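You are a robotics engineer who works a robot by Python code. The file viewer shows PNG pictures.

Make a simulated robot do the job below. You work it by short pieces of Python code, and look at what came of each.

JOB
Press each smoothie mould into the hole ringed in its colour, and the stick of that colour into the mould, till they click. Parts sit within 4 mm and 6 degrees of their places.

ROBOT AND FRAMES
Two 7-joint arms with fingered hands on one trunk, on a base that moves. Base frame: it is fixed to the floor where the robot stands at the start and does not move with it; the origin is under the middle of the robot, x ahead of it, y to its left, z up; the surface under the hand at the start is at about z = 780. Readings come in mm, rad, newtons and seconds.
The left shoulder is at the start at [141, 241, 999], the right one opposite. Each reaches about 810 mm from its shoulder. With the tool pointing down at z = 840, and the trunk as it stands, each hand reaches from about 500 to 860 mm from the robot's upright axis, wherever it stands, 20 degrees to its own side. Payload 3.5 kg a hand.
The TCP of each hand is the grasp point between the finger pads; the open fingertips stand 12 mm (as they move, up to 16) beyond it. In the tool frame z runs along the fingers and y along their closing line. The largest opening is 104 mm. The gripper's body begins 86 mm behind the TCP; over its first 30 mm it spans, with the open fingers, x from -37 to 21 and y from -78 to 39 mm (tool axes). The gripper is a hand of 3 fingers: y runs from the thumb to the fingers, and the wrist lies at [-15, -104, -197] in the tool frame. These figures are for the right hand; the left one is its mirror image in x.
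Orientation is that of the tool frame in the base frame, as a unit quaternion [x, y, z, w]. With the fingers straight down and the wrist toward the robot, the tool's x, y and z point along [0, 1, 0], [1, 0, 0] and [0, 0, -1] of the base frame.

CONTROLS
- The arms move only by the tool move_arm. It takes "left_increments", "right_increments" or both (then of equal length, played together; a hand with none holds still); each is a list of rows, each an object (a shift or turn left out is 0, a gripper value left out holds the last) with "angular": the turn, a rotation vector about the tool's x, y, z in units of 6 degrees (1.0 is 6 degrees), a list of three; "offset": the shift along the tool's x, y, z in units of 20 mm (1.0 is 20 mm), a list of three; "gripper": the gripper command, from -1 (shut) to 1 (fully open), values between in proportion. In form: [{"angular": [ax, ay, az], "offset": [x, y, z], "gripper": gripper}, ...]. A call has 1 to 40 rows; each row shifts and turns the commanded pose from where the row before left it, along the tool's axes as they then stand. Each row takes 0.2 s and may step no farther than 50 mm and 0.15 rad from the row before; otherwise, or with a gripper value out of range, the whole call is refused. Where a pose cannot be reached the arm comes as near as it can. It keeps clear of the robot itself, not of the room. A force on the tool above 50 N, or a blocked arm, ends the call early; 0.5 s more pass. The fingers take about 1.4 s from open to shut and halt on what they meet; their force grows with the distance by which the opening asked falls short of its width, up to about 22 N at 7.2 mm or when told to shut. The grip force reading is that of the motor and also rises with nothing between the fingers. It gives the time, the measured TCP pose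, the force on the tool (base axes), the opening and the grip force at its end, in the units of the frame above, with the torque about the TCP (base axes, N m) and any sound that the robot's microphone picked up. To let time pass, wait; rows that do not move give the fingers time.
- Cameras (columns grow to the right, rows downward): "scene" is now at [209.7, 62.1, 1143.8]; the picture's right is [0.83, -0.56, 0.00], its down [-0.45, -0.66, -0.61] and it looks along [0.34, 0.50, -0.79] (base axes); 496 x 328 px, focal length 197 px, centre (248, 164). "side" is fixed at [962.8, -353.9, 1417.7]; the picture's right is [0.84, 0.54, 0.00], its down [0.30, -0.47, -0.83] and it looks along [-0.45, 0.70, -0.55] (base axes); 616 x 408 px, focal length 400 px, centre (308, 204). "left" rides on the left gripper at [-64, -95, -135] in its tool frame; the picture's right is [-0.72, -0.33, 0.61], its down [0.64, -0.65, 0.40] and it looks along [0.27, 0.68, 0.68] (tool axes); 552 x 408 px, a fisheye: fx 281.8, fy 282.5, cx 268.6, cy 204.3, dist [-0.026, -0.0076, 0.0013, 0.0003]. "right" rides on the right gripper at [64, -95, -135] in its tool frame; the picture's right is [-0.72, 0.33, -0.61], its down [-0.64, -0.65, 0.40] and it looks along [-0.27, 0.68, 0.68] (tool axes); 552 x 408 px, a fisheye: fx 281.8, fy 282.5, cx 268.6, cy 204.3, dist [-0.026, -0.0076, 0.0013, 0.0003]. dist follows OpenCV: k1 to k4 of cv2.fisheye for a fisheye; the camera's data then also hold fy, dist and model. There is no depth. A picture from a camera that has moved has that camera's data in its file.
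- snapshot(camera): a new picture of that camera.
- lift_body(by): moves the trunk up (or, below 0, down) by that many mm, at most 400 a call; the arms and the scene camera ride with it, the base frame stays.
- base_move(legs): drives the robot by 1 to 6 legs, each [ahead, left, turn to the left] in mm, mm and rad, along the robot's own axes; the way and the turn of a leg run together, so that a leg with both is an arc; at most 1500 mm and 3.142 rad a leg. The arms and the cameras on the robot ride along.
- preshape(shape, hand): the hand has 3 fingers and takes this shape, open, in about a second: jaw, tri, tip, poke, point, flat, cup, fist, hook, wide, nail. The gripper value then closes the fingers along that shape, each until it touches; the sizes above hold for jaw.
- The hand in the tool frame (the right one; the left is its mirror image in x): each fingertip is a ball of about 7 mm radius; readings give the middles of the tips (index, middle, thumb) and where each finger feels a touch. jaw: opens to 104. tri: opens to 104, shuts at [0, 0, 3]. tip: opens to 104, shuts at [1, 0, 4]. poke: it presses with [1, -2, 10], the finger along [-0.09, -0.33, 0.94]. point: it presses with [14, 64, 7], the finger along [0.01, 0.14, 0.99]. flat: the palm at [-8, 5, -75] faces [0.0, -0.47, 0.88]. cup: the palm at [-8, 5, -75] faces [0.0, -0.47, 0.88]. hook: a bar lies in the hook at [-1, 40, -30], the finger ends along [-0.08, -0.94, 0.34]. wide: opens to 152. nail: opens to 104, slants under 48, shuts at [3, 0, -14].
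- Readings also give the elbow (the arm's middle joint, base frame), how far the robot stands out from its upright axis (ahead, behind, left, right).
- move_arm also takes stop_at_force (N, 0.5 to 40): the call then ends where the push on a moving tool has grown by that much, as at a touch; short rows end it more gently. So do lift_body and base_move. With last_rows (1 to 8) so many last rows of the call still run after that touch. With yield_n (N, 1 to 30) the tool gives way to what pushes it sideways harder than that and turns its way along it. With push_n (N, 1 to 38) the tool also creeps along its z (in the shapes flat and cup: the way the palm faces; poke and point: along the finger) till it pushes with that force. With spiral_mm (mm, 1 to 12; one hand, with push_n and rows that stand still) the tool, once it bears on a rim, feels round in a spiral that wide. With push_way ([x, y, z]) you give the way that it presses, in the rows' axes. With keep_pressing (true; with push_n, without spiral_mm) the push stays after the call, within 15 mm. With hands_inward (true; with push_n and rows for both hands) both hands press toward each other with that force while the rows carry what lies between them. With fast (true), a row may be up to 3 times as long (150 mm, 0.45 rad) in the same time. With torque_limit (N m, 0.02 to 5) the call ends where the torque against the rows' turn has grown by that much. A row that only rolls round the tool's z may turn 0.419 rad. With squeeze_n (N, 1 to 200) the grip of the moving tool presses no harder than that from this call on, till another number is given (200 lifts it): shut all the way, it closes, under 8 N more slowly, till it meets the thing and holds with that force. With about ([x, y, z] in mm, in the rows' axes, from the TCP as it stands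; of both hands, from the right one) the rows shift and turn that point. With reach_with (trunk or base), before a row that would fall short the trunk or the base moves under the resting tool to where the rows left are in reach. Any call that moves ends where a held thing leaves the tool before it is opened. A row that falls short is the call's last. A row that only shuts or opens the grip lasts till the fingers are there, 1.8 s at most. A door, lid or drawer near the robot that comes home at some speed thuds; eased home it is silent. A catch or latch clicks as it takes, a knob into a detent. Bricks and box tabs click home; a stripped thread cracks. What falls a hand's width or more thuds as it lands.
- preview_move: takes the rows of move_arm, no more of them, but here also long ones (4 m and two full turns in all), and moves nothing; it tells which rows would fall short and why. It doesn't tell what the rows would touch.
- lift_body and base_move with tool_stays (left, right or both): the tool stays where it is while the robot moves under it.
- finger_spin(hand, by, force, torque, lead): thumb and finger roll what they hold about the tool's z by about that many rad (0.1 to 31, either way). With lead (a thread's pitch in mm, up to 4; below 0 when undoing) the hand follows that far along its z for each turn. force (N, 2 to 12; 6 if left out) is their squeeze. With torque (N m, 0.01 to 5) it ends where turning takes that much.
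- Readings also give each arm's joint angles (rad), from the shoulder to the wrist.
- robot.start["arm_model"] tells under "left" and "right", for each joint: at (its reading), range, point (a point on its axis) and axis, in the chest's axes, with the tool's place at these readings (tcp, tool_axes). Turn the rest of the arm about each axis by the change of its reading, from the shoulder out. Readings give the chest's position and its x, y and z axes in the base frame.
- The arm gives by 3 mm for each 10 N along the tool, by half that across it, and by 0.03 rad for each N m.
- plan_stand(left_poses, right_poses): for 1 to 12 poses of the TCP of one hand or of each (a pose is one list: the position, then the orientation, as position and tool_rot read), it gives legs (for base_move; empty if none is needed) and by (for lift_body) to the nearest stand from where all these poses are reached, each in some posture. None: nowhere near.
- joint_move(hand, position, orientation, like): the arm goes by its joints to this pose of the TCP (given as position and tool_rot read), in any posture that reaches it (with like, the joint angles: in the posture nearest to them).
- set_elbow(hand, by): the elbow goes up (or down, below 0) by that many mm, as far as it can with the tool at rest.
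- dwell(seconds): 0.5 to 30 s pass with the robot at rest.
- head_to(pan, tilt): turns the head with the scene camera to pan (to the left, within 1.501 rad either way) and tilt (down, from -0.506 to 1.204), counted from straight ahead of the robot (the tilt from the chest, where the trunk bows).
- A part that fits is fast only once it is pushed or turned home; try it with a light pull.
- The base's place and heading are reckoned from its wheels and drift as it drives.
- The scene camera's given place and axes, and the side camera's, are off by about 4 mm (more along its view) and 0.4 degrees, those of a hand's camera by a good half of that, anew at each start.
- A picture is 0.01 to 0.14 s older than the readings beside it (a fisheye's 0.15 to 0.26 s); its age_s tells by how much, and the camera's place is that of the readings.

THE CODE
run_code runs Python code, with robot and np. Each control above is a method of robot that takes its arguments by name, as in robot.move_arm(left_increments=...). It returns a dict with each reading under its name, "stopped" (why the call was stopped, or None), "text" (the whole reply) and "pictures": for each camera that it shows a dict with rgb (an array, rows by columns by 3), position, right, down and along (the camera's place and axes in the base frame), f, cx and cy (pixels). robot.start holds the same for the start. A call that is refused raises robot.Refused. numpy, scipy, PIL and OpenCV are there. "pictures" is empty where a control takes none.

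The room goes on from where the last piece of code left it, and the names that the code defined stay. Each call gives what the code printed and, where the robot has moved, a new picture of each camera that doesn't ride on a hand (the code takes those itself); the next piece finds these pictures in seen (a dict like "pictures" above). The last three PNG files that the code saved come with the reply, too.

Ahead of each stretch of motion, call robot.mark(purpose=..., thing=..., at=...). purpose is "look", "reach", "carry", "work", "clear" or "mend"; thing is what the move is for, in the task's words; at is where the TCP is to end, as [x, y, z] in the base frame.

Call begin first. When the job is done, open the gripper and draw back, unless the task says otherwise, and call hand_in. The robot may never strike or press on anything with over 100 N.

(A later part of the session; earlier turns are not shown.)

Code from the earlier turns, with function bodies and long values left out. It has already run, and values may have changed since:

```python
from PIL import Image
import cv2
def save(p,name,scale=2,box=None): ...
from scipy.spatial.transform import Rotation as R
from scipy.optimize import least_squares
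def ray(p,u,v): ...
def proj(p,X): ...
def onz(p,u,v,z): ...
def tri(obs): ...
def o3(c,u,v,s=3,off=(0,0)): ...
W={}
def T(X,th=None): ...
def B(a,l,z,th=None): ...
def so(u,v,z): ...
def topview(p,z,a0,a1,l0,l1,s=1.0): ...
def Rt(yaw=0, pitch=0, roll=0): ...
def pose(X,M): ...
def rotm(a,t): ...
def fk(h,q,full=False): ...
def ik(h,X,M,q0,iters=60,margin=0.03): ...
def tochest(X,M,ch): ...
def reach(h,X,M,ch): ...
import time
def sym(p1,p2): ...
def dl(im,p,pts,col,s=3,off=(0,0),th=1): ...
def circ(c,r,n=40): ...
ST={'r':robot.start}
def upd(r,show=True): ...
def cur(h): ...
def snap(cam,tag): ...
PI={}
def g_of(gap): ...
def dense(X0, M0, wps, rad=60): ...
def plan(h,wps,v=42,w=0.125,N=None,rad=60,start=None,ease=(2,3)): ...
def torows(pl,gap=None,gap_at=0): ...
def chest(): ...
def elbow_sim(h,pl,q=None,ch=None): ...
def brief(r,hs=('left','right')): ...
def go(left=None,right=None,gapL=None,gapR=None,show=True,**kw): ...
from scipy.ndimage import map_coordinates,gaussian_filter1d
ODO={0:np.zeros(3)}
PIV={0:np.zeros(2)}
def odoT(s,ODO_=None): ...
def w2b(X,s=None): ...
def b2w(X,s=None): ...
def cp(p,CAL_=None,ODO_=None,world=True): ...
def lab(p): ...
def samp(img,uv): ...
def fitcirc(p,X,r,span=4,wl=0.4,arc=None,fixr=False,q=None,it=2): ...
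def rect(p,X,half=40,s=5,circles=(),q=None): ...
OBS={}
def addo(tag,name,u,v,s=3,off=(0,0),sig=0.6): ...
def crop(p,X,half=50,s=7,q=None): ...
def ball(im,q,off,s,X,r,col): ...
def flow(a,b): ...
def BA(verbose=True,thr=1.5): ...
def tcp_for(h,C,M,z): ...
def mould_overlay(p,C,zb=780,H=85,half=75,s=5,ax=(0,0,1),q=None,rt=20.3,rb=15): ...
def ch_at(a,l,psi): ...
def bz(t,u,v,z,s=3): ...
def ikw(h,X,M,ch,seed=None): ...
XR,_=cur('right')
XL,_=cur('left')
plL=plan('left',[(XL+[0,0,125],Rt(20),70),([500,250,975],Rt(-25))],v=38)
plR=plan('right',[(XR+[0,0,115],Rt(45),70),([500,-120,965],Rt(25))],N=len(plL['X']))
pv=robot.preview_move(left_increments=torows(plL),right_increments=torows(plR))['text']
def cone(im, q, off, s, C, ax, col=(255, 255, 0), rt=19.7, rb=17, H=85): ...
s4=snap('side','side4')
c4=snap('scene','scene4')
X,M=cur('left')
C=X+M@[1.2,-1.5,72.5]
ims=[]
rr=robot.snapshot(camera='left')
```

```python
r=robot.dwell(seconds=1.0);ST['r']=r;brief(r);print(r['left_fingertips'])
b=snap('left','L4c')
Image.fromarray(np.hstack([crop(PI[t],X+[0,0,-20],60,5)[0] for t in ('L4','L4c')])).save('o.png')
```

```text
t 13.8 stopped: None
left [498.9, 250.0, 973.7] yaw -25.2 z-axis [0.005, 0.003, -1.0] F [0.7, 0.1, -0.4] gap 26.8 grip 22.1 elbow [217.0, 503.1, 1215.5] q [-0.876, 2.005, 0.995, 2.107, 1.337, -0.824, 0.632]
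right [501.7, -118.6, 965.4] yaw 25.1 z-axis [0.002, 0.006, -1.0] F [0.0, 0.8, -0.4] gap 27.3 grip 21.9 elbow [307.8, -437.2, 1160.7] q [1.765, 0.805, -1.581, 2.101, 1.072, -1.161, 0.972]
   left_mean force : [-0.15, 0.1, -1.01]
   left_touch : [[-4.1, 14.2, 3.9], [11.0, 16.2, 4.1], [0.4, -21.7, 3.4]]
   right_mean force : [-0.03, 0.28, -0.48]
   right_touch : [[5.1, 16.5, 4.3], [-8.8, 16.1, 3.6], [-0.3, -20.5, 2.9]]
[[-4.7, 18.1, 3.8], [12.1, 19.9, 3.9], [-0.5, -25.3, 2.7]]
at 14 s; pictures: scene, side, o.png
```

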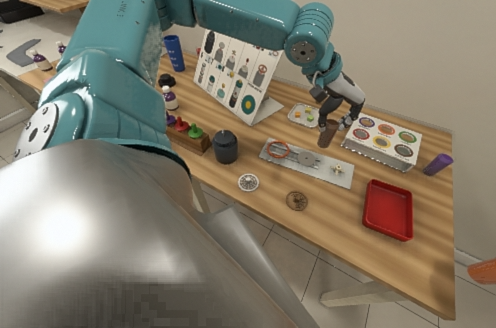

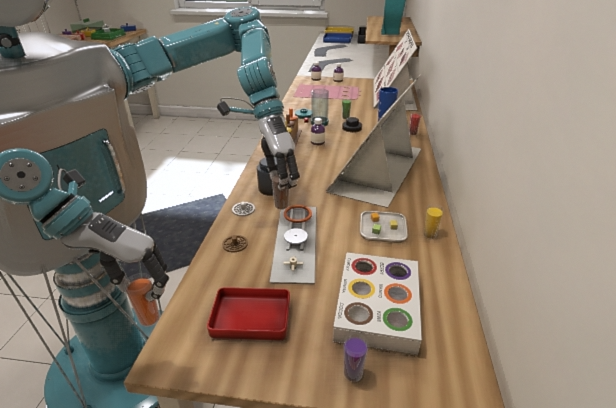

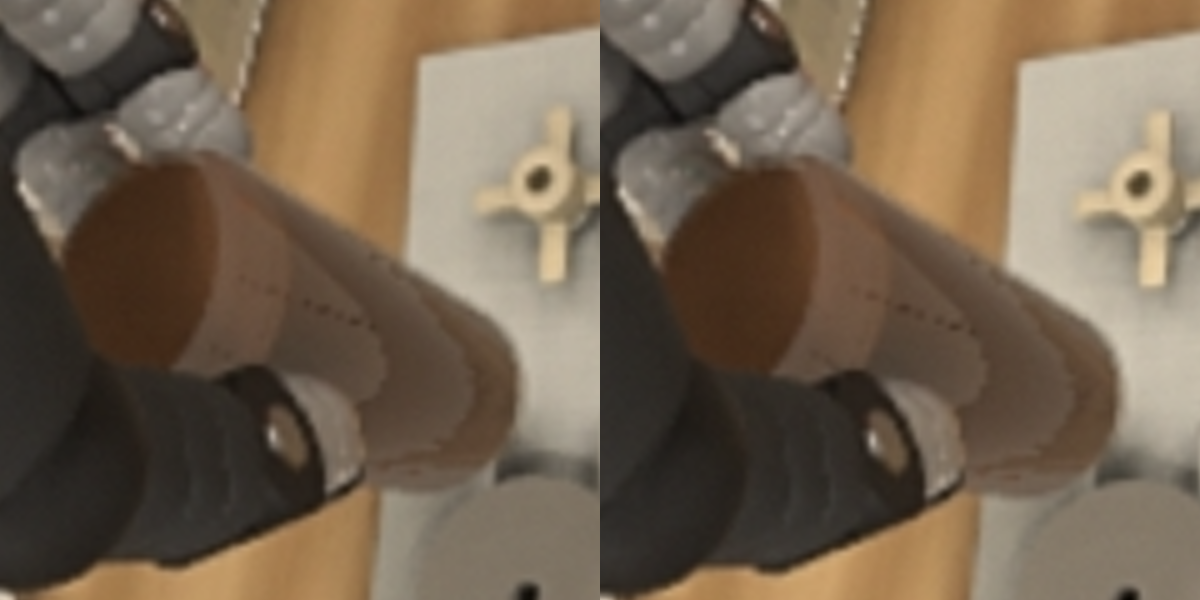

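```python
def leg(frm,to):
    th=to[2]-frm[2];d=rotm([0,0,1],-frm[2]-th/2)[:2,:2]@(np.array(to[:2])-frm[:2])
    if abs(th)>1e-4:d=d*(th/2)/np.sin(th/2)
    return [float(d[0]),float(d[1]),float(th)]
def standB(a,l,psi):
    # table stand -> odometry frame of the present stand
    X=w2b(B(a,l,0));return [X[0],X[1],np.radians(25+psi-ODO[ST.get('stand',0)][2])]
def drive(tos,**kw):
    frm=ST['r']['robot x, y, heading'];legs=[]
    for t in tos:
        to=standB(*t);legs.append(leg(frm,to));frm=to
    print('legs',np.round(legs,3).tolist(),'aim',np.round(to,3).tolist())
    r=robot.base_move(legs=legs,**kw);ST['r']=r
    s0=ST.get('stand',0);s=max(ODO)+1;pv=np.array(r['robot x, y, heading'][:2]);w=b2w(np.r_[pv,0],s0)
    ODO[s]=np.r_[w[:2]-pv,ODO[s0][2]];PIV[s]=pv;ST['stand']=s
    brief(r);print('base',r['robot x, y, heading']);return r
robot.mark(purpose='carry',thing='orange mould and brown mould',at=[716,58,965])
r=drive([(180,-105,-3)])
r=robot.head_to(pan=0.0,tilt=0.72);ST['r']=r
a=snap('right','R5');b=snap('left','L5');c=snap('scene','scene5');s5=snap('side','side5')
Image.fromarray(np.hstack([cv2.resize(p['rgb'],None,fx=1.6,fy=1.6,interpolation=cv2.INTER_CUBIC) for p in (a,b)])).save('o.png')
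```

```text
legs [[204.176, -58.418, 0.388]] aim [207.51, -19.091, 0.384]
t 15.7 stopped: None
left [587.5, 397.0, 973.3] yaw -3.8 z-axis [0.001, 0.001, -1.0] F [0.8, 0.3, -0.5] gap 26.8 grip 22.2 elbow [229.5, 531.5, 1216.9] q [-0.876, 2.007, 0.993, 2.103, 1.344, -0.822, 0.625]
right [723.0, 54.8, 965.4] yaw 46.3 z-axis [-0.002, 0.005, -1.0] F [-0.3, 0.1, -0.6] gap 27.3 grip 21.4 elbow [658.2, -312.1, 1162.2] q [1.765, 0.803, -1.581, 2.101, 1.072, -1.161, 0.972]
   left_touch : [[-3.5, 14.0, 4.4], [10.2, 16.5, 4.1], [0.7, -21.3, 3.1]]
   right_touch : [[5.1, 15.7, 4.1], [-8.3, 15.2, 4.4], [-1.5, -21.4, 2.8]]
base [211.8, -18.8, 0.374]
at 17 s; pictures: scene, side, o.png
```

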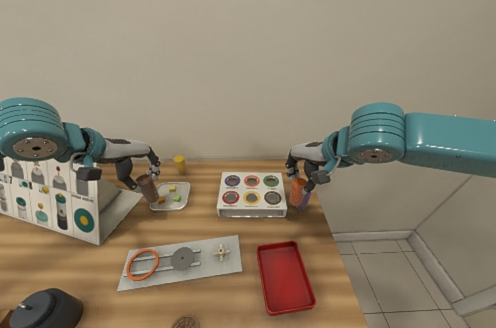

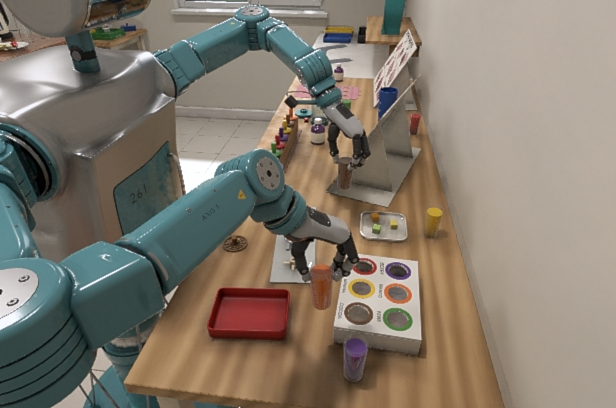

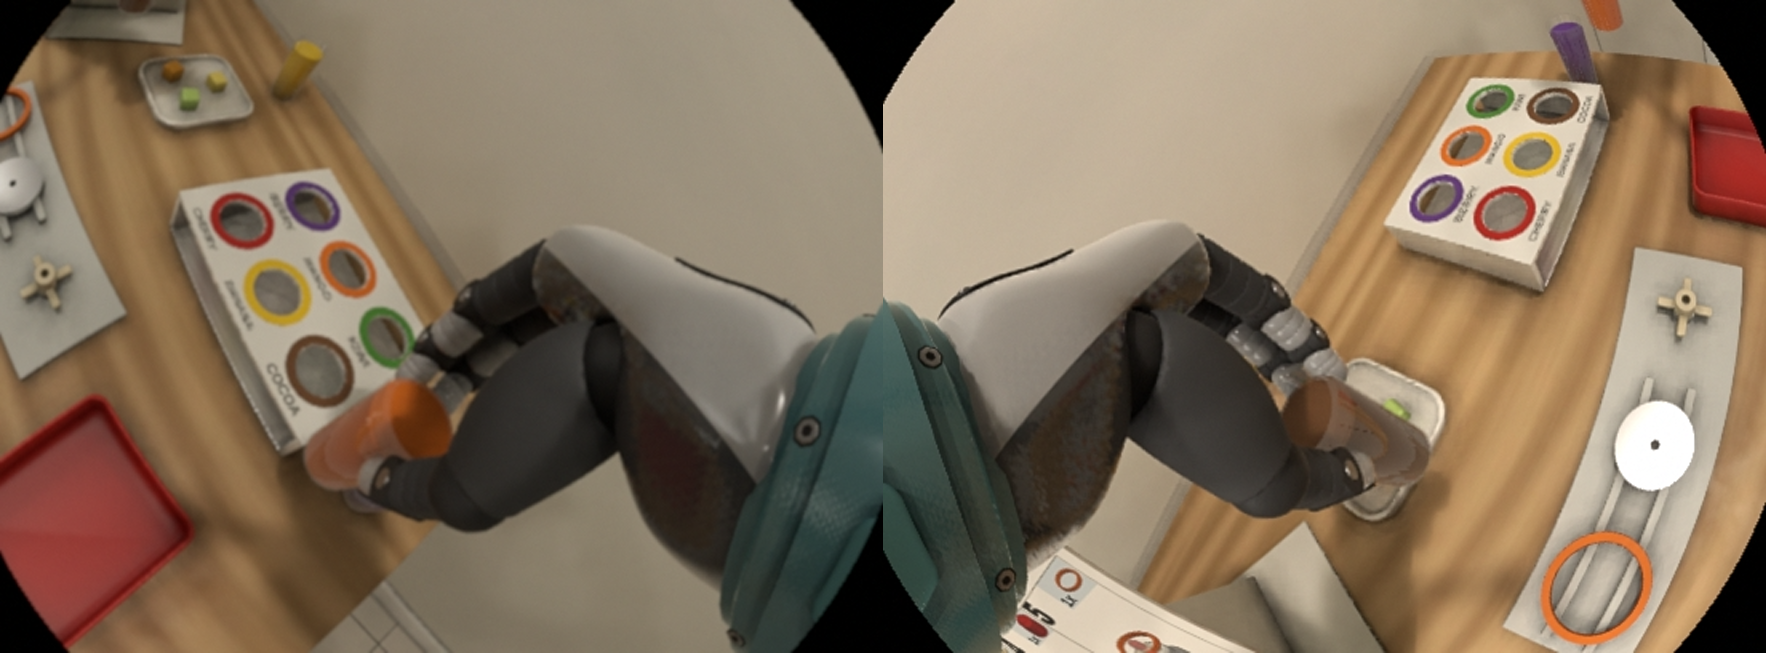

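```python
HN=['red','purple','yellow','orange','brown','green']
HUE=dict(red=32,purple=312,yellow=88,orange=55,brown=55,green=135)
def ring_shift(p,names=HN,rng=25):
    q=cp(p);L=lab(p);t=np.radians(np.arange(0,360,15));best=[]
    d=np.arange(-rng,rng+.1,1.);DX,DY=np.meshgrid(d,d,indexing='ij');sc=np.zeros_like(DX)
    for n in names:
        c=W['h_'+n];hv=np.array([np.cos(np.radians(HUE[n])),np.sin(np.radians(HUE[n]))])
        for rr,sg in ((23.3,1),(29.5,-1)):
            G=np.stack([c[0]+DX[...,None]+rr*np.cos(t),c[1]+DY[...,None]+rr*np.sin(t),np.full(DX.shape+(len(t),),c[2])],-1)
            v=samp(L,proj(q,G));sc+=sg*((v[...,1:]@hv)-0.3*v[...,0]).mean(-1)
    i=np.unravel_index(sc.argmax(),sc.shape);return np.array([DX[i],DY[i],0])
def rings(tag,names=HN,add=True,shift=None,arcs={}):
    p=PI[tag];sh=ring_shift(p,names) if shift is None else np.array(shift);out={}
    for n in names:
        c,r_,e,k=fitcirc(p,W['h_'+n]+sh,26.8,2.5,arc=arcs.get(n),fixr=n in arcs);out[n]=c
        print('  ',tag,n,np.round(c[:2]-W['h_'+n][:2],1),'r %.1f e %.2f n %d'%(r_,e,k))
        if add and e<0.7:OBS[(tag,'h_'+n)]=(*proj(cp(p),c),0.25)
    return out
rings('R5',['red','purple','yellow','orange','brown']);rings('L5');rings('scene5')
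for t,n,u,v in [('R5','blade',46,272),('R5','disc',13,183),('R5','plate_c3',127,316),('R5','plate_c2',21,377),('R5','yellow_top',308,52),('R5','stand_back',185,44),('R5','hold_nl',182,190),('R5','hold_fl',330,168),
   ('L5','blade',1685-883,298),('L5','disc',1655-883,444),('L5','plate_c3',1635-883,248),('L5','plate_c2',1742-883,268),('L5','plate_c4',1504-883,626),('L5','purple_top',1567-883,31),('L5','oring',1597-883,587),('L5','hold_fl',1384-883,224)]:
    addo(t,n,u,v,s=1.6,sig=0.8)
t0=time.time();BA();print(time.time()-t0)
for n in HN:print(n,w2b(W['h_'+n]))
print('inner',[np.round(fitcirc(PI[t],W['h_'+n],19.8,2,wl=0.1)[1],1) for t in('R5','L5') for n in ('red','yellow','orange','purple')])
Image.fromarray(np.hstack([rect(PI[t],W['h_yellow']*.5+W['h_red']*.5,70,5,[(W['h_'+n],r_) for n in HN for r_ in (19.8,)]) for t in ('R5','L5')])).save('o.png')
```

```text
R5 red [ 3.1 -6.8] r 26.6 e 0.10 n 72
   R5 purple [ 3.4 -7.9] r 26.6 e 0.14 n 72
   R5 yellow [ 2.2 -7.1] r 27.1 e 0.08 n 72
   R5 orange [ 2.5 -8.2] r 26.7 e 0.10 n 72
   R5 brown [ 1.2 -7.7] r 26.9 e 0.08 n 72
   L5 red [ 3.2 -7.4] r 26.9 e 0.09 n 72
   L5 purple [ 3.3 -8.5] r 26.9 e 0.12 n 72
   L5 yellow [ 2.1 -7.5] r 27.2 e 0.10 n 72
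   L5 orange [ 2.  -8.4] r 26.8 e 0.12 n 72
   L5 brown [ 0.9 -7.4] r 27.0 e 0.14 n 72
   L5 green [ 0.8 -8.2] r 27.0 e 0.15 n 72
   scene5 red [ 5.3 -6.6] r 26.6 e 0.25 n 72
   scene5 purple [ 5.6 -7.5] r 26.6 e 0.33 n 72
   scene5 yellow [ 4.5 -6.7] r 27.4 e 0.20 n 72
   scene5 orange [ 5.1 -7.7] r 27.3 e 0.25 n 72
   scene5 brown [ 3.5 -7.1] r 26.8 e 0.31 n 72
   scene5 green [ 4.3 -7.8] r 27.1 e 0.22 n 72
scene [-2.88, 2.15, 2.12, -0.27, -0.35, -0.04] sd [1.57, 1.71, 1.62, 0.18, 0.17, 0.15]
side [-1.86, -0.85, 2.19, -0.14, -0.16, -0.04] sd [2.37, 2.25, 2.96, 0.13, 0.14, 0.18]
left [-0.5, -0.09, 1.05, -0.34, -0.05, 0.07] sd [0.7, 0.75, 1.33, 0.16, 0.17, 0.12]
right [2.11, -2.75, 5.15, -0.22, 0.14, 0.16] sd [0.65, 0.82, 1.39, 0.17, 0.15, 0.13]
odo 1 [-0.19, -0.33, 0.86]
rms {'L1': 0.41, 'L5': 0.33, 'R1': 0.33, 'R5': 0.68, 'left0': 0.42, 'right0': 0.25, 'scene0': 0.37, 'scene5': 0.04, 'side0': 0.32} ft [[-0.6, -0.6], [-1.0, -0.5], [0.6, 0.1], [-0.7, -0.5], [1.2, -0.8], [-0.3, 0.6]]
jit {'L1': [0.02, 0.11, -0.03, 0.0, -0.01, 0.09], 'L5': [-0.07, 0.46, 0.33, -0.0, -0.04, -0.02], 'R1': [0.92, -0.07, 0.59, 0.09, -0.05, -0.28], 'R5': [0.19, -0.35, 0.15, -0.04, -0.04, 0.04], 'left0': [-0.29, -0.02, -0.61, 0.05, 0.12, 0.0], 'right0': [-0.23, -0.21, -0.29, -0.05, 0.1, 0.01], 'scene0': [-0.15, 0.2, -0.09, 0.03, 0.02, 0.04], 'scene5': [-0.12, -0.1, -0.07, -0.02, 0.04, -0.02]}
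  big R5 stand_back [-1.7  0.3]
  big R5 hold_nl [-1.6  1.7]
  big left0 hold_nl [-1.8 -1.2]
6.650608062744141
red [718.6 246.3 828.4]
purple [786.  271.8 828.4]
yellow [742.  184.6 828.2]
orange [809.4 210.  828.2]
brown [765.4 122.8 827.9]
green [832.8 148.2 827.9]
inner [np.float64(19.9), np.float64(19.6), np.float64(19.8), np.float64(19.6), np.float64(19.9), np.float64(19.4), np.float64(19.6), np.float64(19.7)]
at 17 s; pictures: o.png
```

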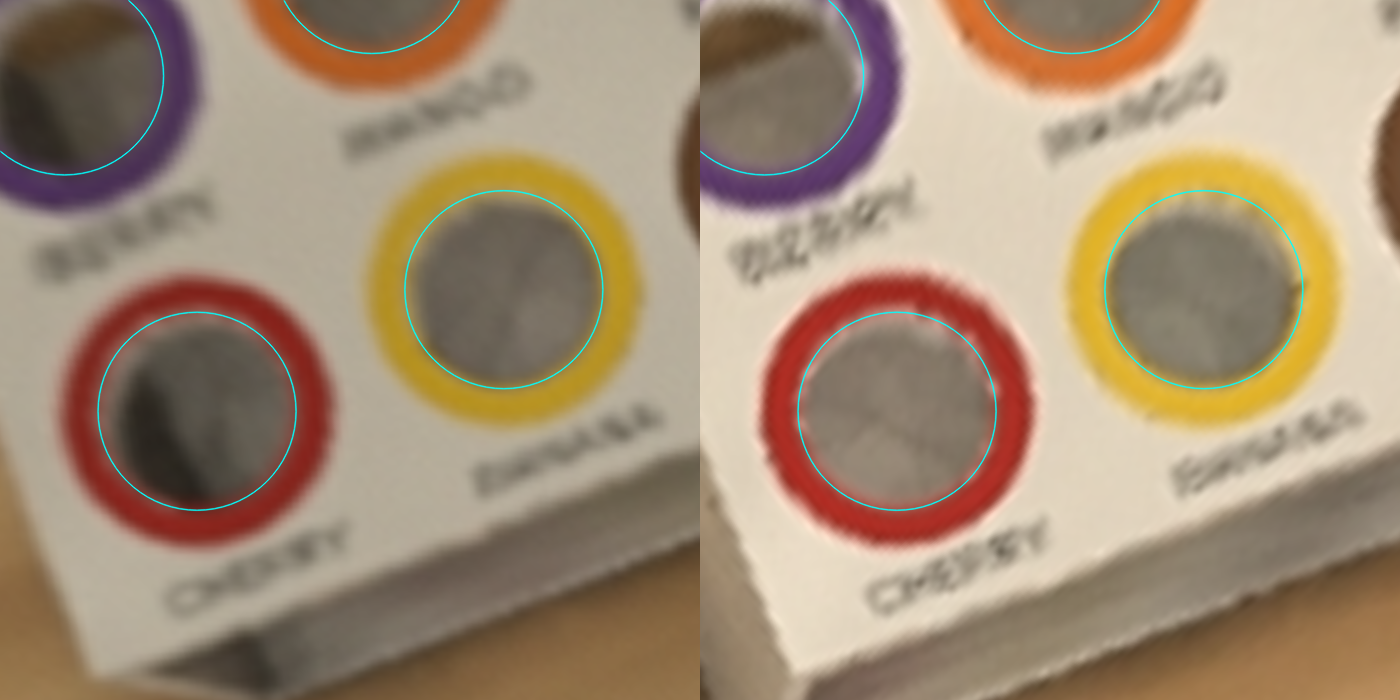

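```python
SH=dict(rb=16.8,rt=19.7,H=85.)
def frame(ax):
    e1=np.cross(ax,[1,0,0.]);e1/=np.linalg.norm(e1);return e1,np.cross(ax,e1)
def sil(q,C,ax,sh,hs,nb=16):
    # silhouette points (3D) of lower cone: sides at heights hs and bottom arc
    e1,e2=frame(ax);d=q['position']-C;dz=d@ax;dxy=np.array([d@e1,d@e2]);D=np.linalg.norm(dxy);ph=np.arctan2(dxy[1],dxy[0])
    k=(sh['rt']-sh['rb'])/sh['H'];al=np.arccos(np.clip((sh['rb']+k*dz)/D,-1,1))
    P_=[];O_=[]
    for sg in(1,-1):
        for h_ in hs:
            P_.append(C+ax*h_+(sh['rb']+k*h_)*(np.cos(ph+sg*al)*e1+np.sin(ph+sg*al)*e2));O_.append(C+ax*h_)
    for a_ in np.linspace(-al,al,nb):
        P_.append(C+sh['rb']*(np.cos(ph+a_)*e1+np.sin(ph+a_)*e2));O_.append(C)
    return np.array(P_)
def sil2(q,C,ax,sh,hs):
    uv=proj(q,sil(q,C,ax,sh,hs));n=len(hs);N=[]
    for seg in(uv[:n],uv[n:2*n],uv[2*n:]):
        t=np.gradient(seg,axis=0);t/=np.linalg.norm(t,axis=1)[:,None];N.append(np.c_[t[:,1],-t[:,0]])
    N=np.vstack(N);c=proj(q,C+ax*10);N*=np.sign(((uv-c)*N).sum(1))[:,None]
    return uv,N
def axof(t): v=np.array([t[0],t[1],1.]);return v/np.linalg.norm(v)
def edges(p,uv,N,span,wl=0.6):
    s=np.arange(-span,span+.01,0.2);v=samp(lab(p),uv[:,None]+N[:,None]*s[None,:,None])*[wl,1,1]
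    g=np.linalg.norm(gaussian_filter1d(v,3,axis=1,order=1,mode='nearest'),axis=-1);k=g.argmax(1);w=g.max(1)
    ok=(k>0)&(k<len(s)-1)
    return uv+N*s[k][:,None],np.minimum(w/0.6,1)*ok
def thumbmask(p,uv,h):
    # 1 where not hidden by the own hand
    if p['cam'] not in('left','right'):return np.ones(len(uv))
    u=uv[:,0] if p['cam']=='right' else 2*268.6-uv[:,0]
    return 1.-((u>p.get('tu',228))&(uv[:,1]>p.get('tv',281)))
def fitmould(views,C0,t0=(0,0),prior=None,free_shape=False,hs=np.arange(4,62,4.),zsig=5,tsig=3,spans=(4,3,2,2),xysig=5):
    x=np.r_[C0,t0,SH['rb'],SH['rt']].astype(float);x00=x.copy()
    for span in spans:
        E=[]
        for p,q,wt in views:
            sh=dict(rb=x[5],rt=x[6],H=85);uv,N=sil2(q,x[:3],axof(x[3:5]),sh,hs);e,w=edges(p,uv,N,span*(1 if p['cam'] in('left','right') else .6));E.append((e,w*wt*thumbmask(p,uv,p['cam']),N))
        def res(x):
            out=[];sh=dict(rb=x[5],rt=x[6],H=85)
            for (p,q,wt),(e,w,N) in zip(views,E):
                uv=proj(q,sil(q,x[:3],axof(x[3:5]),sh,hs));out.append(w*((uv-e)*N).sum(1)/0.5)
            out.append((x-x00)/np.r_[xysig,xysig,zsig,np.radians(tsig),np.radians(tsig),[1 if free_shape else 0.01]*2])
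            if prior is not None:
                G,sg=prior;ax=axof(x[3:5]);out.append(((x[:3]+ax*(G[2]-x[2])/ax[2])-G)[:2]/sg)
            return np.concatenate(out)
        f=least_squares(res,x,loss='soft_l1',f_scale=1,x_scale=[1,1,1,.01,.01,1,1]);x=f.x
    sd=np.sqrt(np.diag(np.linalg.inv(f.jac.T@f.jac)))
    ims=[]
    for (p,q,wt),(e,w,N) in zip(views,E):
        dist=np.linalg.norm(q['position']-x[:3]);half=int(62*q['f']/dist*(0.85 if p['cam'] in('left','right') else 1));s=220/half
        im,q,off,s=crop(p,x[:3]+[0,0,45],half,s,q) if False else cropn(p,x[:3]+[0,0,45],half,440,q)
        cone(im,q,off,s,x[:3],axof(x[3:5]),rb=x[5],rt=x[6])
        for pt,ww in zip(e,w):
            if ww>0.05:cv2.circle(im,tuple(np.round((pt-off+.5)*s-.5).astype(int).tolist()),2,(0,255,0),-1)
        ims.append(im)
    return x,sd,np.hstack(ims)
def cropn(p,X,half,size,q=None):
    q=cp(p) if q is None else q;s=size/(2*half)
    c=np.round(proj(q,X)).astype(int);off=c-half
    im=cv2.warpAffine(p['rgb'],np.array([[s,0,(-off[0]+.5)*s-.5],[0,s,(-off[1]+.5)*s-.5]],float),(size,size),flags=cv2.INTER_CUBIC)
    return im,q,off,s
def V(t,wt=1): return (PI[t],cp(PI[t]),wt)
ims=[]
for n,ts in (('orange_top',['R2','R1','side0','scene0']),('brown_top',['L2','L1','side0','scene0'])):
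    for t in ts: PI[t]['tu']=300
    x,sd,im=fitmould([V(t) for t in ts],[*W[n][:2],780],free_shape=True,zsig=1,tsig=0.01);print(n,np.round(x,2).tolist(),np.round(sd,2).tolist());ims.append(im)
Image.fromarray(np.vstack(ims)).save('o.png')
```

```text
orange_top [422.09, 27.18, 783.07, -0.0, -0.0, 16.76, 19.15] [0.2, 0.07, 0.49, 0.0, 0.0, 0.14, 0.22]
brown_top [373.44, 571.72, 782.74, 0.0, -0.0, 15.32, 19.89] [0.14, 0.21, 0.5, 0.0, 0.0, 0.16, 0.17]
at 17 s; pictures: o.png
```

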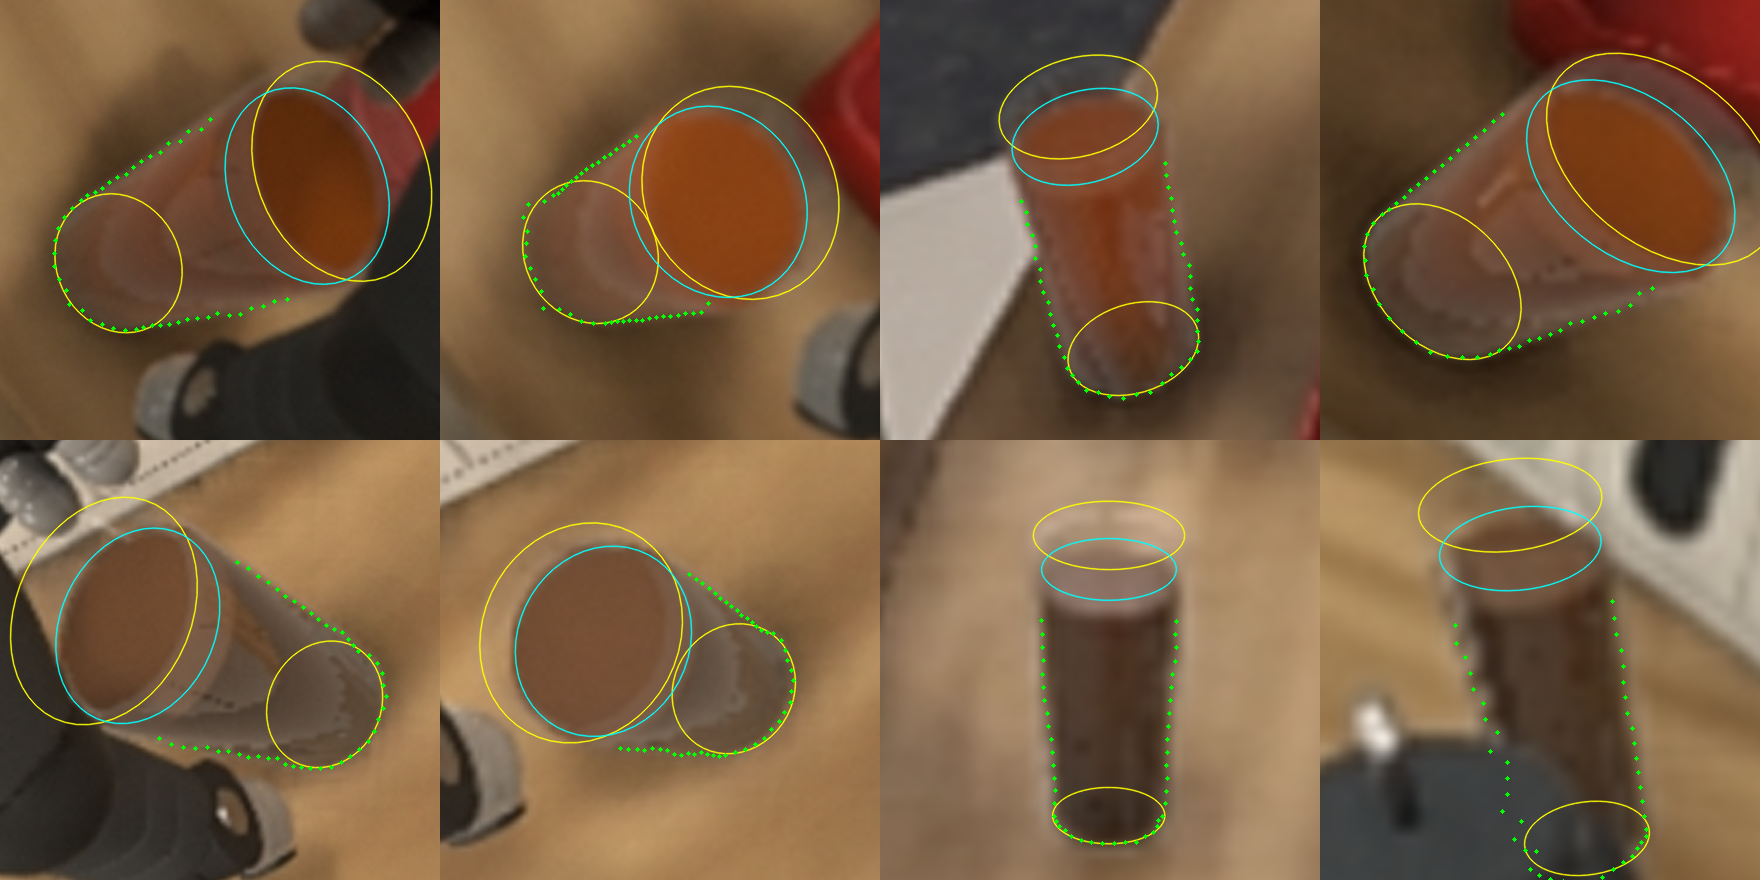

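```python
SH.update(rb=16.0,rt=19.8)
def touchc(h,r=None):
    r=ST['r'] if r is None else r
    t=np.array(r[h+'_touch']);f=least_squares(lambda v:np.hypot(*(t[:,:2]-v).T)-18.9,[0,0]);return np.r_[f.x,t[:,2].mean()]
def inhand(h,tags,zb=72,name='o.png',wts=None,**kw):
    X,M=cur(h);Xw=b2w(X);Mw=odoT(ST['stand'])[0]@M;tc=touchc(h)
    x,sd,im=fitmould([V(t,1 if PI[t]['cam']==h else 0.5) for t in tags],Xw+Mw@[tc[0],tc[1],zb],prior=(Xw+Mw@tc,1.2),**kw)
    b=Mw.T@(x[:3]-Xw);ax=Mw.T@axof(x[3:5])
    print(h,'touch centre',tc,'bottom in tool',b,'axis',np.round(ax,3).tolist(),'tilt deg %.1f'%np.degrees(np.arccos(-ax[2])),'sd',np.round(sd[:5],2).tolist())
    return b,ax,im
bR,aR,i1=inhand('right',['R5','side5','scene5'],72);bL,aL,i2=inhand('left',['L5','side5','scene5'],65)
Image.fromarray(np.vstack([i1,i2])).save('o.png')
```

```text
right touch centre [-1.5 -1.9  3.7] bottom in tool [-1.6 -1.7 68.4] axis [0.012, -0.01, -1.0] tilt deg 0.9 sd [0.3, 0.14, 0.59, 0.01, 0.01]
left touch centre [ 5.2 -1.5  3.8] bottom in tool [ 5.5 -2.4 64.6] axis [0.006, -0.007, -1.0] tilt deg 0.6 sd [0.38, 0.24, 0.73, 0.01, 0.01]
at 17 s; pictures: o.png
```

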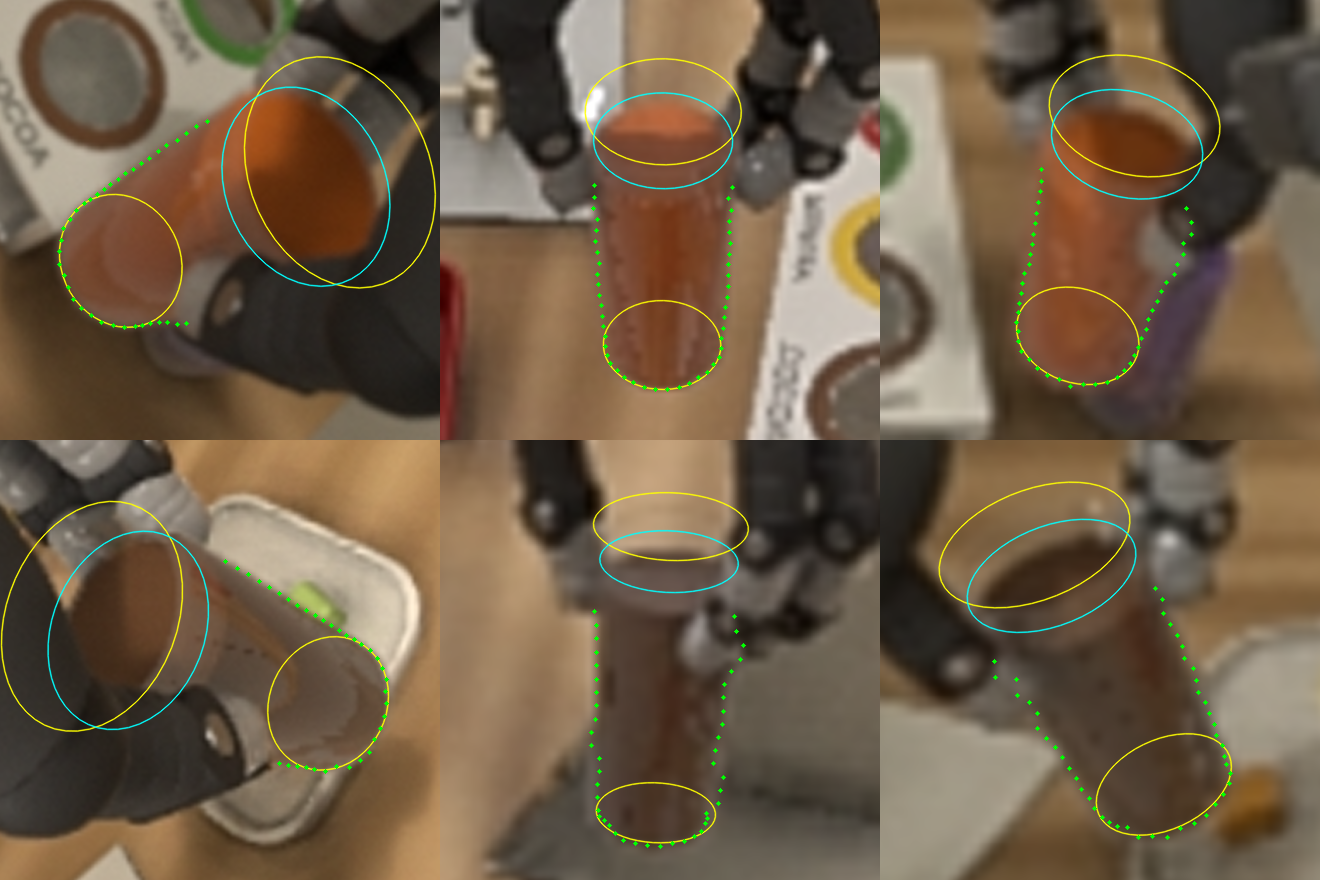

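```python
def hole(n): return w2b(W['h_'+n])
def over(h,n,b,M,dz):
    return hole(n)+[0,0,dz]-M@b
def tagp(prefix):
    ST['k']=ST.get('k',5)+1;return prefix+str(ST['k'])
M=Rt(46);Xg=over('right','orange',bR,M,12)
pl=plan('right',[([Xg[0],Xg[1],955],M,45),(Xg,M)],v=36)
robot.mark(purpose='carry',thing='orange mould',at=(Xg-[0,0,55]).round().tolist())
r=go(right=pl);print('aim',Xg)
a=snap('right','R6');b=snap('left','L6');s6=snap('side','side6');c=snap('scene','scene6')
o=rings('R6',['red','purple','yellow','brown'],add=False)
b6,a6,im=inhand('right',['R6','L6','side6'],68.4)
X,M=cur('right');print('bottom - hole',X+M@b6-hole('orange'))
Image.fromarray(im).save('o.png')
```

```text
t 19.6 stopped: None
right [809.3, 212.9, 907.6] yaw 46.0 z-axis [-0.001, 0.003, -1.0] F [0.1, -0.5, -0.1] gap 27.4 grip 22.3 elbow [666.3, -140.3, 1129.0] q [1.639, 0.227, -1.592, 1.234, 1.086, -0.976, 0.721]
   left_touch : [[-5.1, 13.2, 4.1], [8.8, 15.7, 4.4], [-1.3, -21.7, 3.7]]
   right_touch : [[5.1, 16.5, 3.7], [-8.9, 15.7, 4.4], [-1.1, -20.9, 3.6]]
   right joints allow a turn about the tool's z of : [1.396, -1.047]
aim [809.4 212.4 908.5]
   R6 red [-0.9 -0.9] r 26.7 e 0.09 n 72
   R6 purple [-1.7 -1.2] r 26.6 e 0.09 n 72
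   R6 yellow [-1.3 -0.3] r 27.0 e 0.08 n 72
   R6 brown [-1.8  0. ] r 27.0 e 0.09 n 72
right touch centre [-1.  -1.6  3.9] bottom in tool [-1.4 -1.5 66.4] axis [0.0, -0.012, -1.0] tilt deg 0.7 sd [0.35, 0.21, 0.57, 0.01, 0.01]
bottom - hole [-0.2  0.9 13. ]
at 20 s; pictures: scene, side, o.png
```

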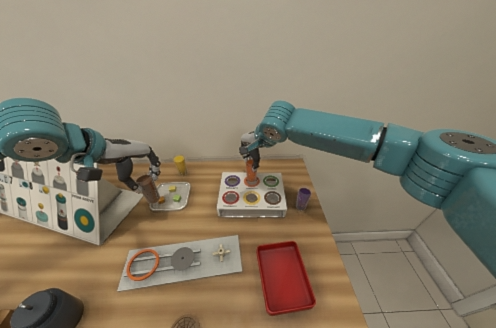

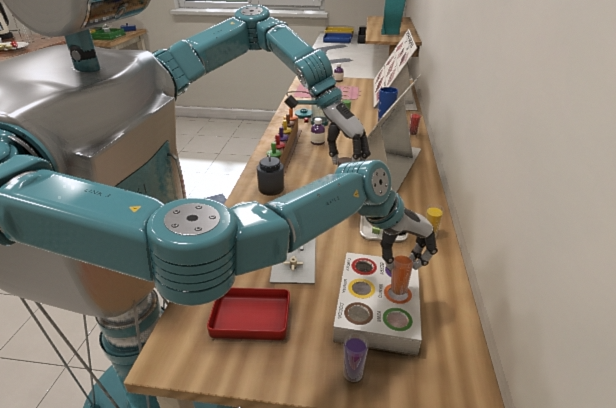

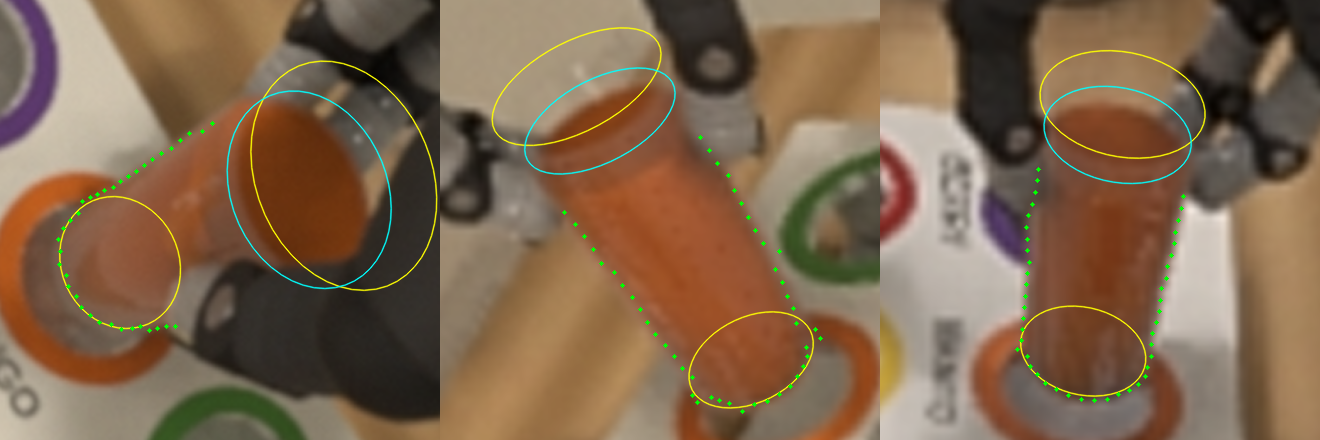

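```python
def down(h,dist,lat=(0,0),step=5,**kw):
    X,M=cur(h);n=int(np.ceil(abs(dist)/step));l=M.T@[lat[0],lat[1],0]
    rows=[dict(offset=[l[0]/20*(i==0),l[1]/20*(i==0),dist/n/20]) for i in range(n)]
    r=robot.move_arm(**{h+'_increments':rows},**kw);ST['r']=r;brief(r,[h]);return r
robot.mark(purpose='work',thing='orange mould',at=[808,211,852])
r=down('right',60,(-0.8,-1.0),stop_at_force=6)
print(r['text'][:300])
a=snap('right','R7');b=snap('left','L7');s7=snap('side','side7')
Image.fromarray(np.hstack([cropn(p,W['h_orange']+[0,0,10],hf,500)[0] for p,hf in((a,80),(b,45),(s7,36))])).save('o.png')
```

```text
t 22.6 stopped: stopped in row 12 (right hand): the force on the tool changed by as much as was asked; the commanded pose now lies on the row's line, as far along as the tool got
right [809.6, 211.7, 857.1] yaw 46.0 z-axis [-0.002, 0.001, -1.0] F [3.4, 0.9, 1.0] gap 27.4 grip 22.1 elbow [662.1, -137.3, 1102.9] q [1.566, 0.209, -1.639, 1.187, 1.026, -0.89, 0.745]
   left_touch : [[-5.0, 14.6, 4.3], [9.8, 15.5, 4.1], [0.1, -21.2, 2.7]]
   right_touch : [[5.2, 16.4, 3.9], [-9.7, 15.3, 4.0], [0.8, -20.5, 2.4]]
   right joints allow a turn about the tool's z of : [1.222, -0.873]
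   heard : snap
   stopped in row 12 (right hand) : the force on the tool changed by as much as was asked; the commanded pose now lies on the row's line, as far along as the tool got
time_s: 22.6
left_position: [587.7, 397.0, 973.6]
left_tool_rot: [0.73, 0.683, 0.0, 0.001]
left_wrist_force: [0.2, 0.2, -0.5]
left_moment: [0.02, 0.01, 0.02]
left_finger_gap: 26.1
left_finger_force: 22.1
left_shape: jaw
left_fingertips: [[-7.0, 18.1, 4.0], [9.4, 20.3, 4.2], [-1.1, -25.0, 3.0]]
left_
at 23 s; pictures: scene, side, o.png
```

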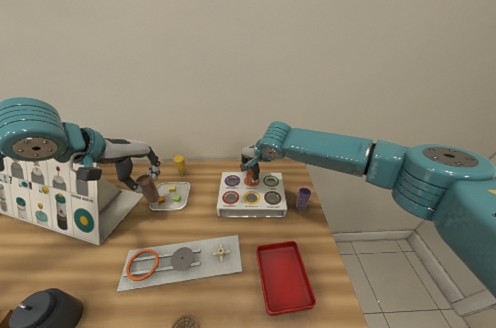

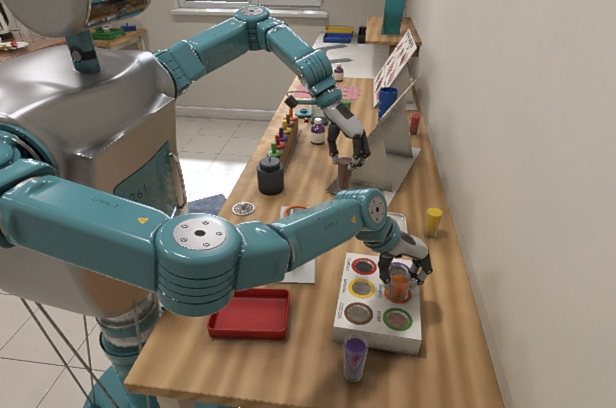

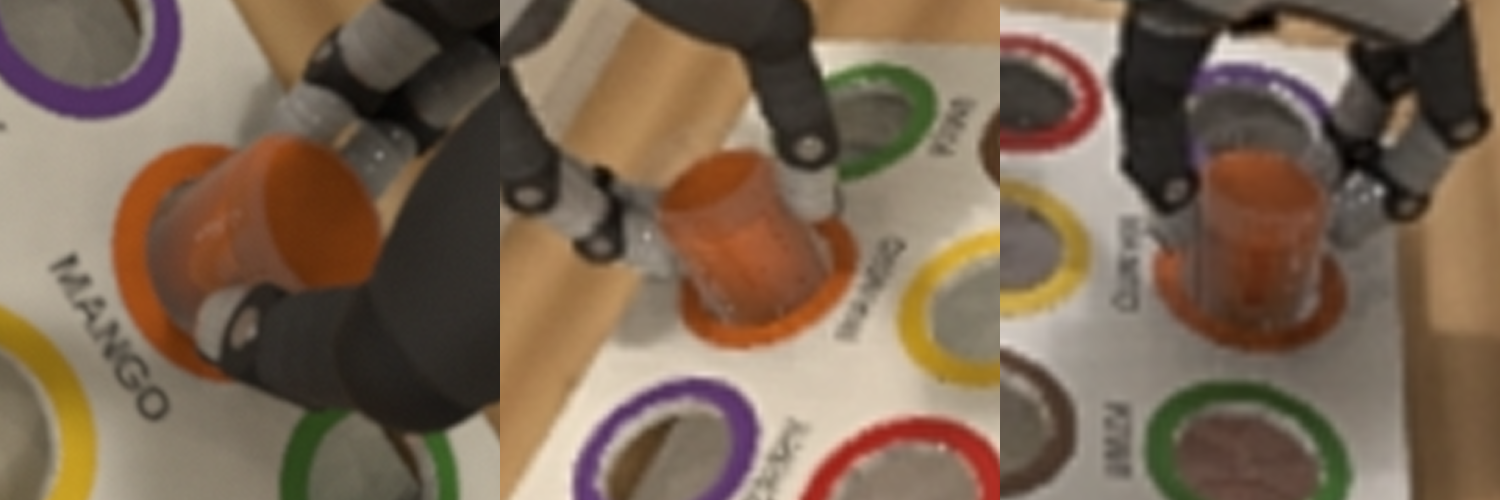

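```python
r=down('right',5,step=1.25,stop_at_force=10)
print(r['right_moment'])
r=down('right',-6,step=1.0,stop_at_force=12)
print(r['right_moment'])
```

```text
t 23.6 stopped: None
right [809.3, 211.5, 856.6] yaw 46.0 z-axis [0.002, 0.004, -1.0] F [4.0, 1.7, 7.0] gap 27.6 grip 21.4 elbow [664.8, -138.1, 1102.2] q [1.562, 0.213, -1.637, 1.192, 1.016, -0.887, 0.752]
   left_touch : [[-4.6, 13.5, 3.5], [10.2, 15.9, 3.7], [-0.1, -20.7, 3.3]]
   right_touch : [[5.1, 15.8, 4.2], [-10.0, 15.9, 4.1], [-0.6, -21.6, 3.0]]
   right joints allow a turn about the tool's z of : [1.222, -0.873]
[-0.04, 0.02, 0.0]
t 25.1 stopped: None
right [809.2, 211.5, 857.2] yaw 45.8 z-axis [0.0, 0.0, -1.0] F [5.4, 1.0, -1.1] gap 27.6 grip 21.8 elbow [664.3, -136.9, 1103.1] q [1.564, 0.213, -1.635, 1.194, 1.019, -0.894, 0.752]
   left_touch : [[-4.5, 14.1, 3.6], [9.8, 16.4, 4.1], [-0.2, -20.4, 3.4]]
   right_touch : [[5.6, 15.9, 4.0], [-9.9, 15.4, 4.7], [-1.2, -21.1, 3.2]]
   right joints allow a turn about the tool's z of : [1.222, -0.873]
[0.01, -0.04, 0.0]
at 25 s; pictures: scene, side
```

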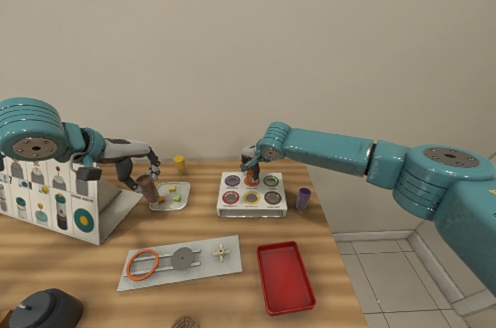

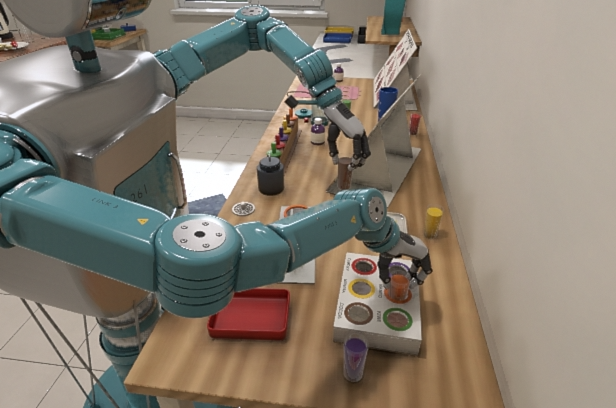

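```python
r=robot.move_arm(right_increments=[dict(offset=[0,0,-0.125]),dict(),dict()]);ST['r']=r;brief(r,['right'])
b=snap('left','L8');s8=snap('side','side8');c=snap('scene','scene8')
bL,aL,i2=inhand('left',['L8','side8','scene8'],64)
Image.fromarray(i2).save('o.png')
```

```text
t 25.8 stopped: None
right [807.4, 211.7, 858.6] yaw 46.1 z-axis [-0.003, -0.001, -1.0] F [3.5, 2.3, -5.3] gap 27.6 grip 22.3 elbow [664.3, -136.9, 1103.1] q [1.566, 0.213, -1.635, 1.199, 1.019, -0.899, 0.752]
   left_mean force : [0.08, 0.08, -0.61]
   left_touch : [[-4.6, 13.8, 4.4], [10.2, 15.5, 4.6], [0.6, -20.2, 3.4]]
   right_mean force : [3.66, 1.47, -5.76]
   right_touch : [[5.8, 15.9, 4.2], [-11.0, 16.2, 4.3], [-1.7, -20.9, 3.3]]
   right joints allow a turn about the tool's z of : [1.222, -0.873]
left touch centre [ 5.3 -2.3  4.1] bottom in tool [ 3.1 -4.2 64.8] axis [0.022, 0.019, -1.0] tilt deg 1.7 sd [0.37, 0.24, 0.72, 0.01, 0.01]
at 26 s; pictures: scene, side, o.png
```

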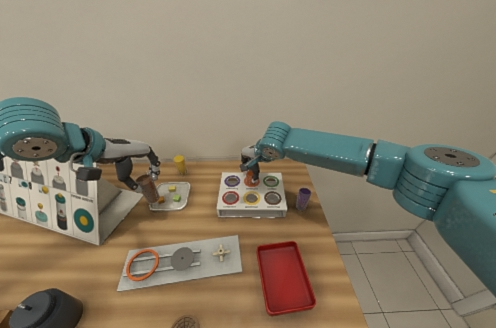

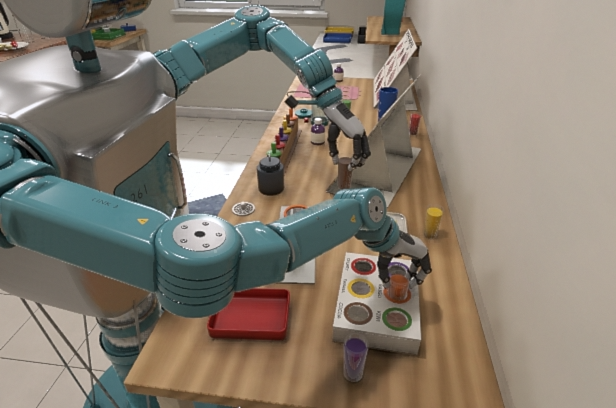

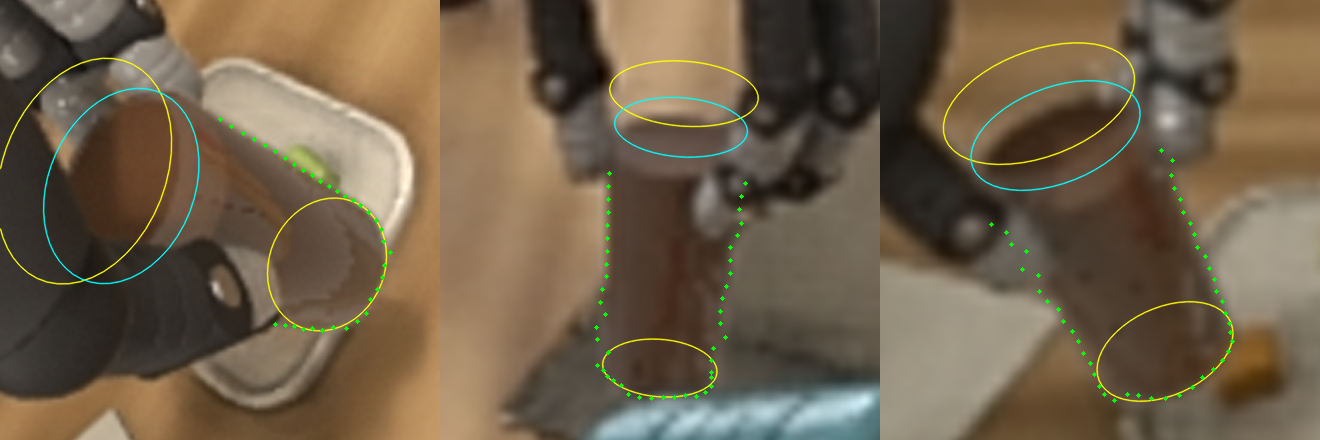

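```python
def release(h,gap=58):
    r=robot.move_arm(**{h+'_increments':[dict(gripper=g_of(gap))]});ST['r']=r;return r
def pad(rows,n,front=0): return [dict() for _ in range(front)]+rows+[dict() for _ in range(n-front-len(rows))]
def run(L=None,Rr=None,show=True,**kw):
    a={}
    if L is not None:a['left_increments']=L
    if Rr is not None:a['right_increments']=Rr
    r=robot.move_arm(**a,**kw);ST['r']=r
    if show:brief(r,[h for h,x in(('left',L),('right',Rr)) if x is not None])
    return r
def brief(r,hs=('left','right')):
    print('t',r['time_s'],'stopped:',r['stopped'],'| heard:',r.get('heard'))
    for h in hs:
        M=R.from_quat(r[h+'_tool_rot']).as_matrix()
        print(' ',h,r[h+'_position'],'yaw %.1f'%np.degrees(np.arctan2(M[1,1],M[0,1])),'z',np.round(M[:2,2],3).tolist(),'F',r[h+'_wrist_force'],'gap',r[h+'_finger_gap'],'grip',r[h+'_finger_force'],'elbow',r[h+'_elbow'],'q',np.round(r[h+'_joint angles'],2).tolist(),'touch',r.get(h+'_touch'),'meanF',r.get(h+'_mean force'))
    for k in r:
        if k not in robot.start and not any(s in k for s in('touch','allow a turn','mean force','heard','stopped in row')): print('  ',k,':',r[k])
def check(h,pl):
    o=elbow_sim(h,pl);E=np.array([T(x[0]) for x in o]);print(' sim',h,len(o),'err %.1f'%max(x[2] for x in o),'elbow end',E[-1],'min z',round(E[:,2].min()),'q',np.round(o[-1][1],2).tolist())
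    return max(x[2] for x in o)<2
XR,_=cur('right');ML=Rt(-20);XgL=over('left','brown',bL,ML,12)
plR=plan('right',[(XR+[0,0,85],Rt(46),45),([815,-45,950],Rt(40))],v=40)
plL=plan('left',[([XgL[0],XgL[1],962],ML,45),(XgL,ML)],v=38)
if check('right',plR) and check('left',plL):
    robot.mark(purpose='clear',thing='orange mould',at=[815,-45,950])
    release('right')
    robot.mark(purpose='carry',thing='brown mould',at=XgL.round().tolist())
    rl=torows(plL);rr=torows(plR,68,3);n=max(len(rl)+3,len(rr))
    r=run(pad(rl,n,3),pad(rr,n))
    a=snap('right','R9');b=snap('left','L9');s9=snap('side','side9');c=snap('scene','scene9')
    o=rings('L9',['red','yellow','green','purple'],add=False)
    b6,a6,im=inhand('left',['L9','R9','side9'],64.5)
    X,M=cur('left');print('bottom - hole',X+M@b6-hole('brown'))
    Image.fromarray(im).save('o.png')
    Image.fromarray(np.hstack([a['rgb'],b['rgb']])).save('o2.png')
```

```text
sim right 11 err 0.1 elbow end [ 410.4 -609.1 1151.5] min z 1109 q [1.72, 1.05, -1.57, 1.93, 1.17, -1.02, 0.66]
 sim left 13 err 119.1 elbow end [ 552.4  255.  1208.9] min z 1209 q [-1.15, 2.57, 1.1, 1.92, 0.92, -0.45, 1.1]
at 26 s; pictures: none, as the robot has not moved
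```

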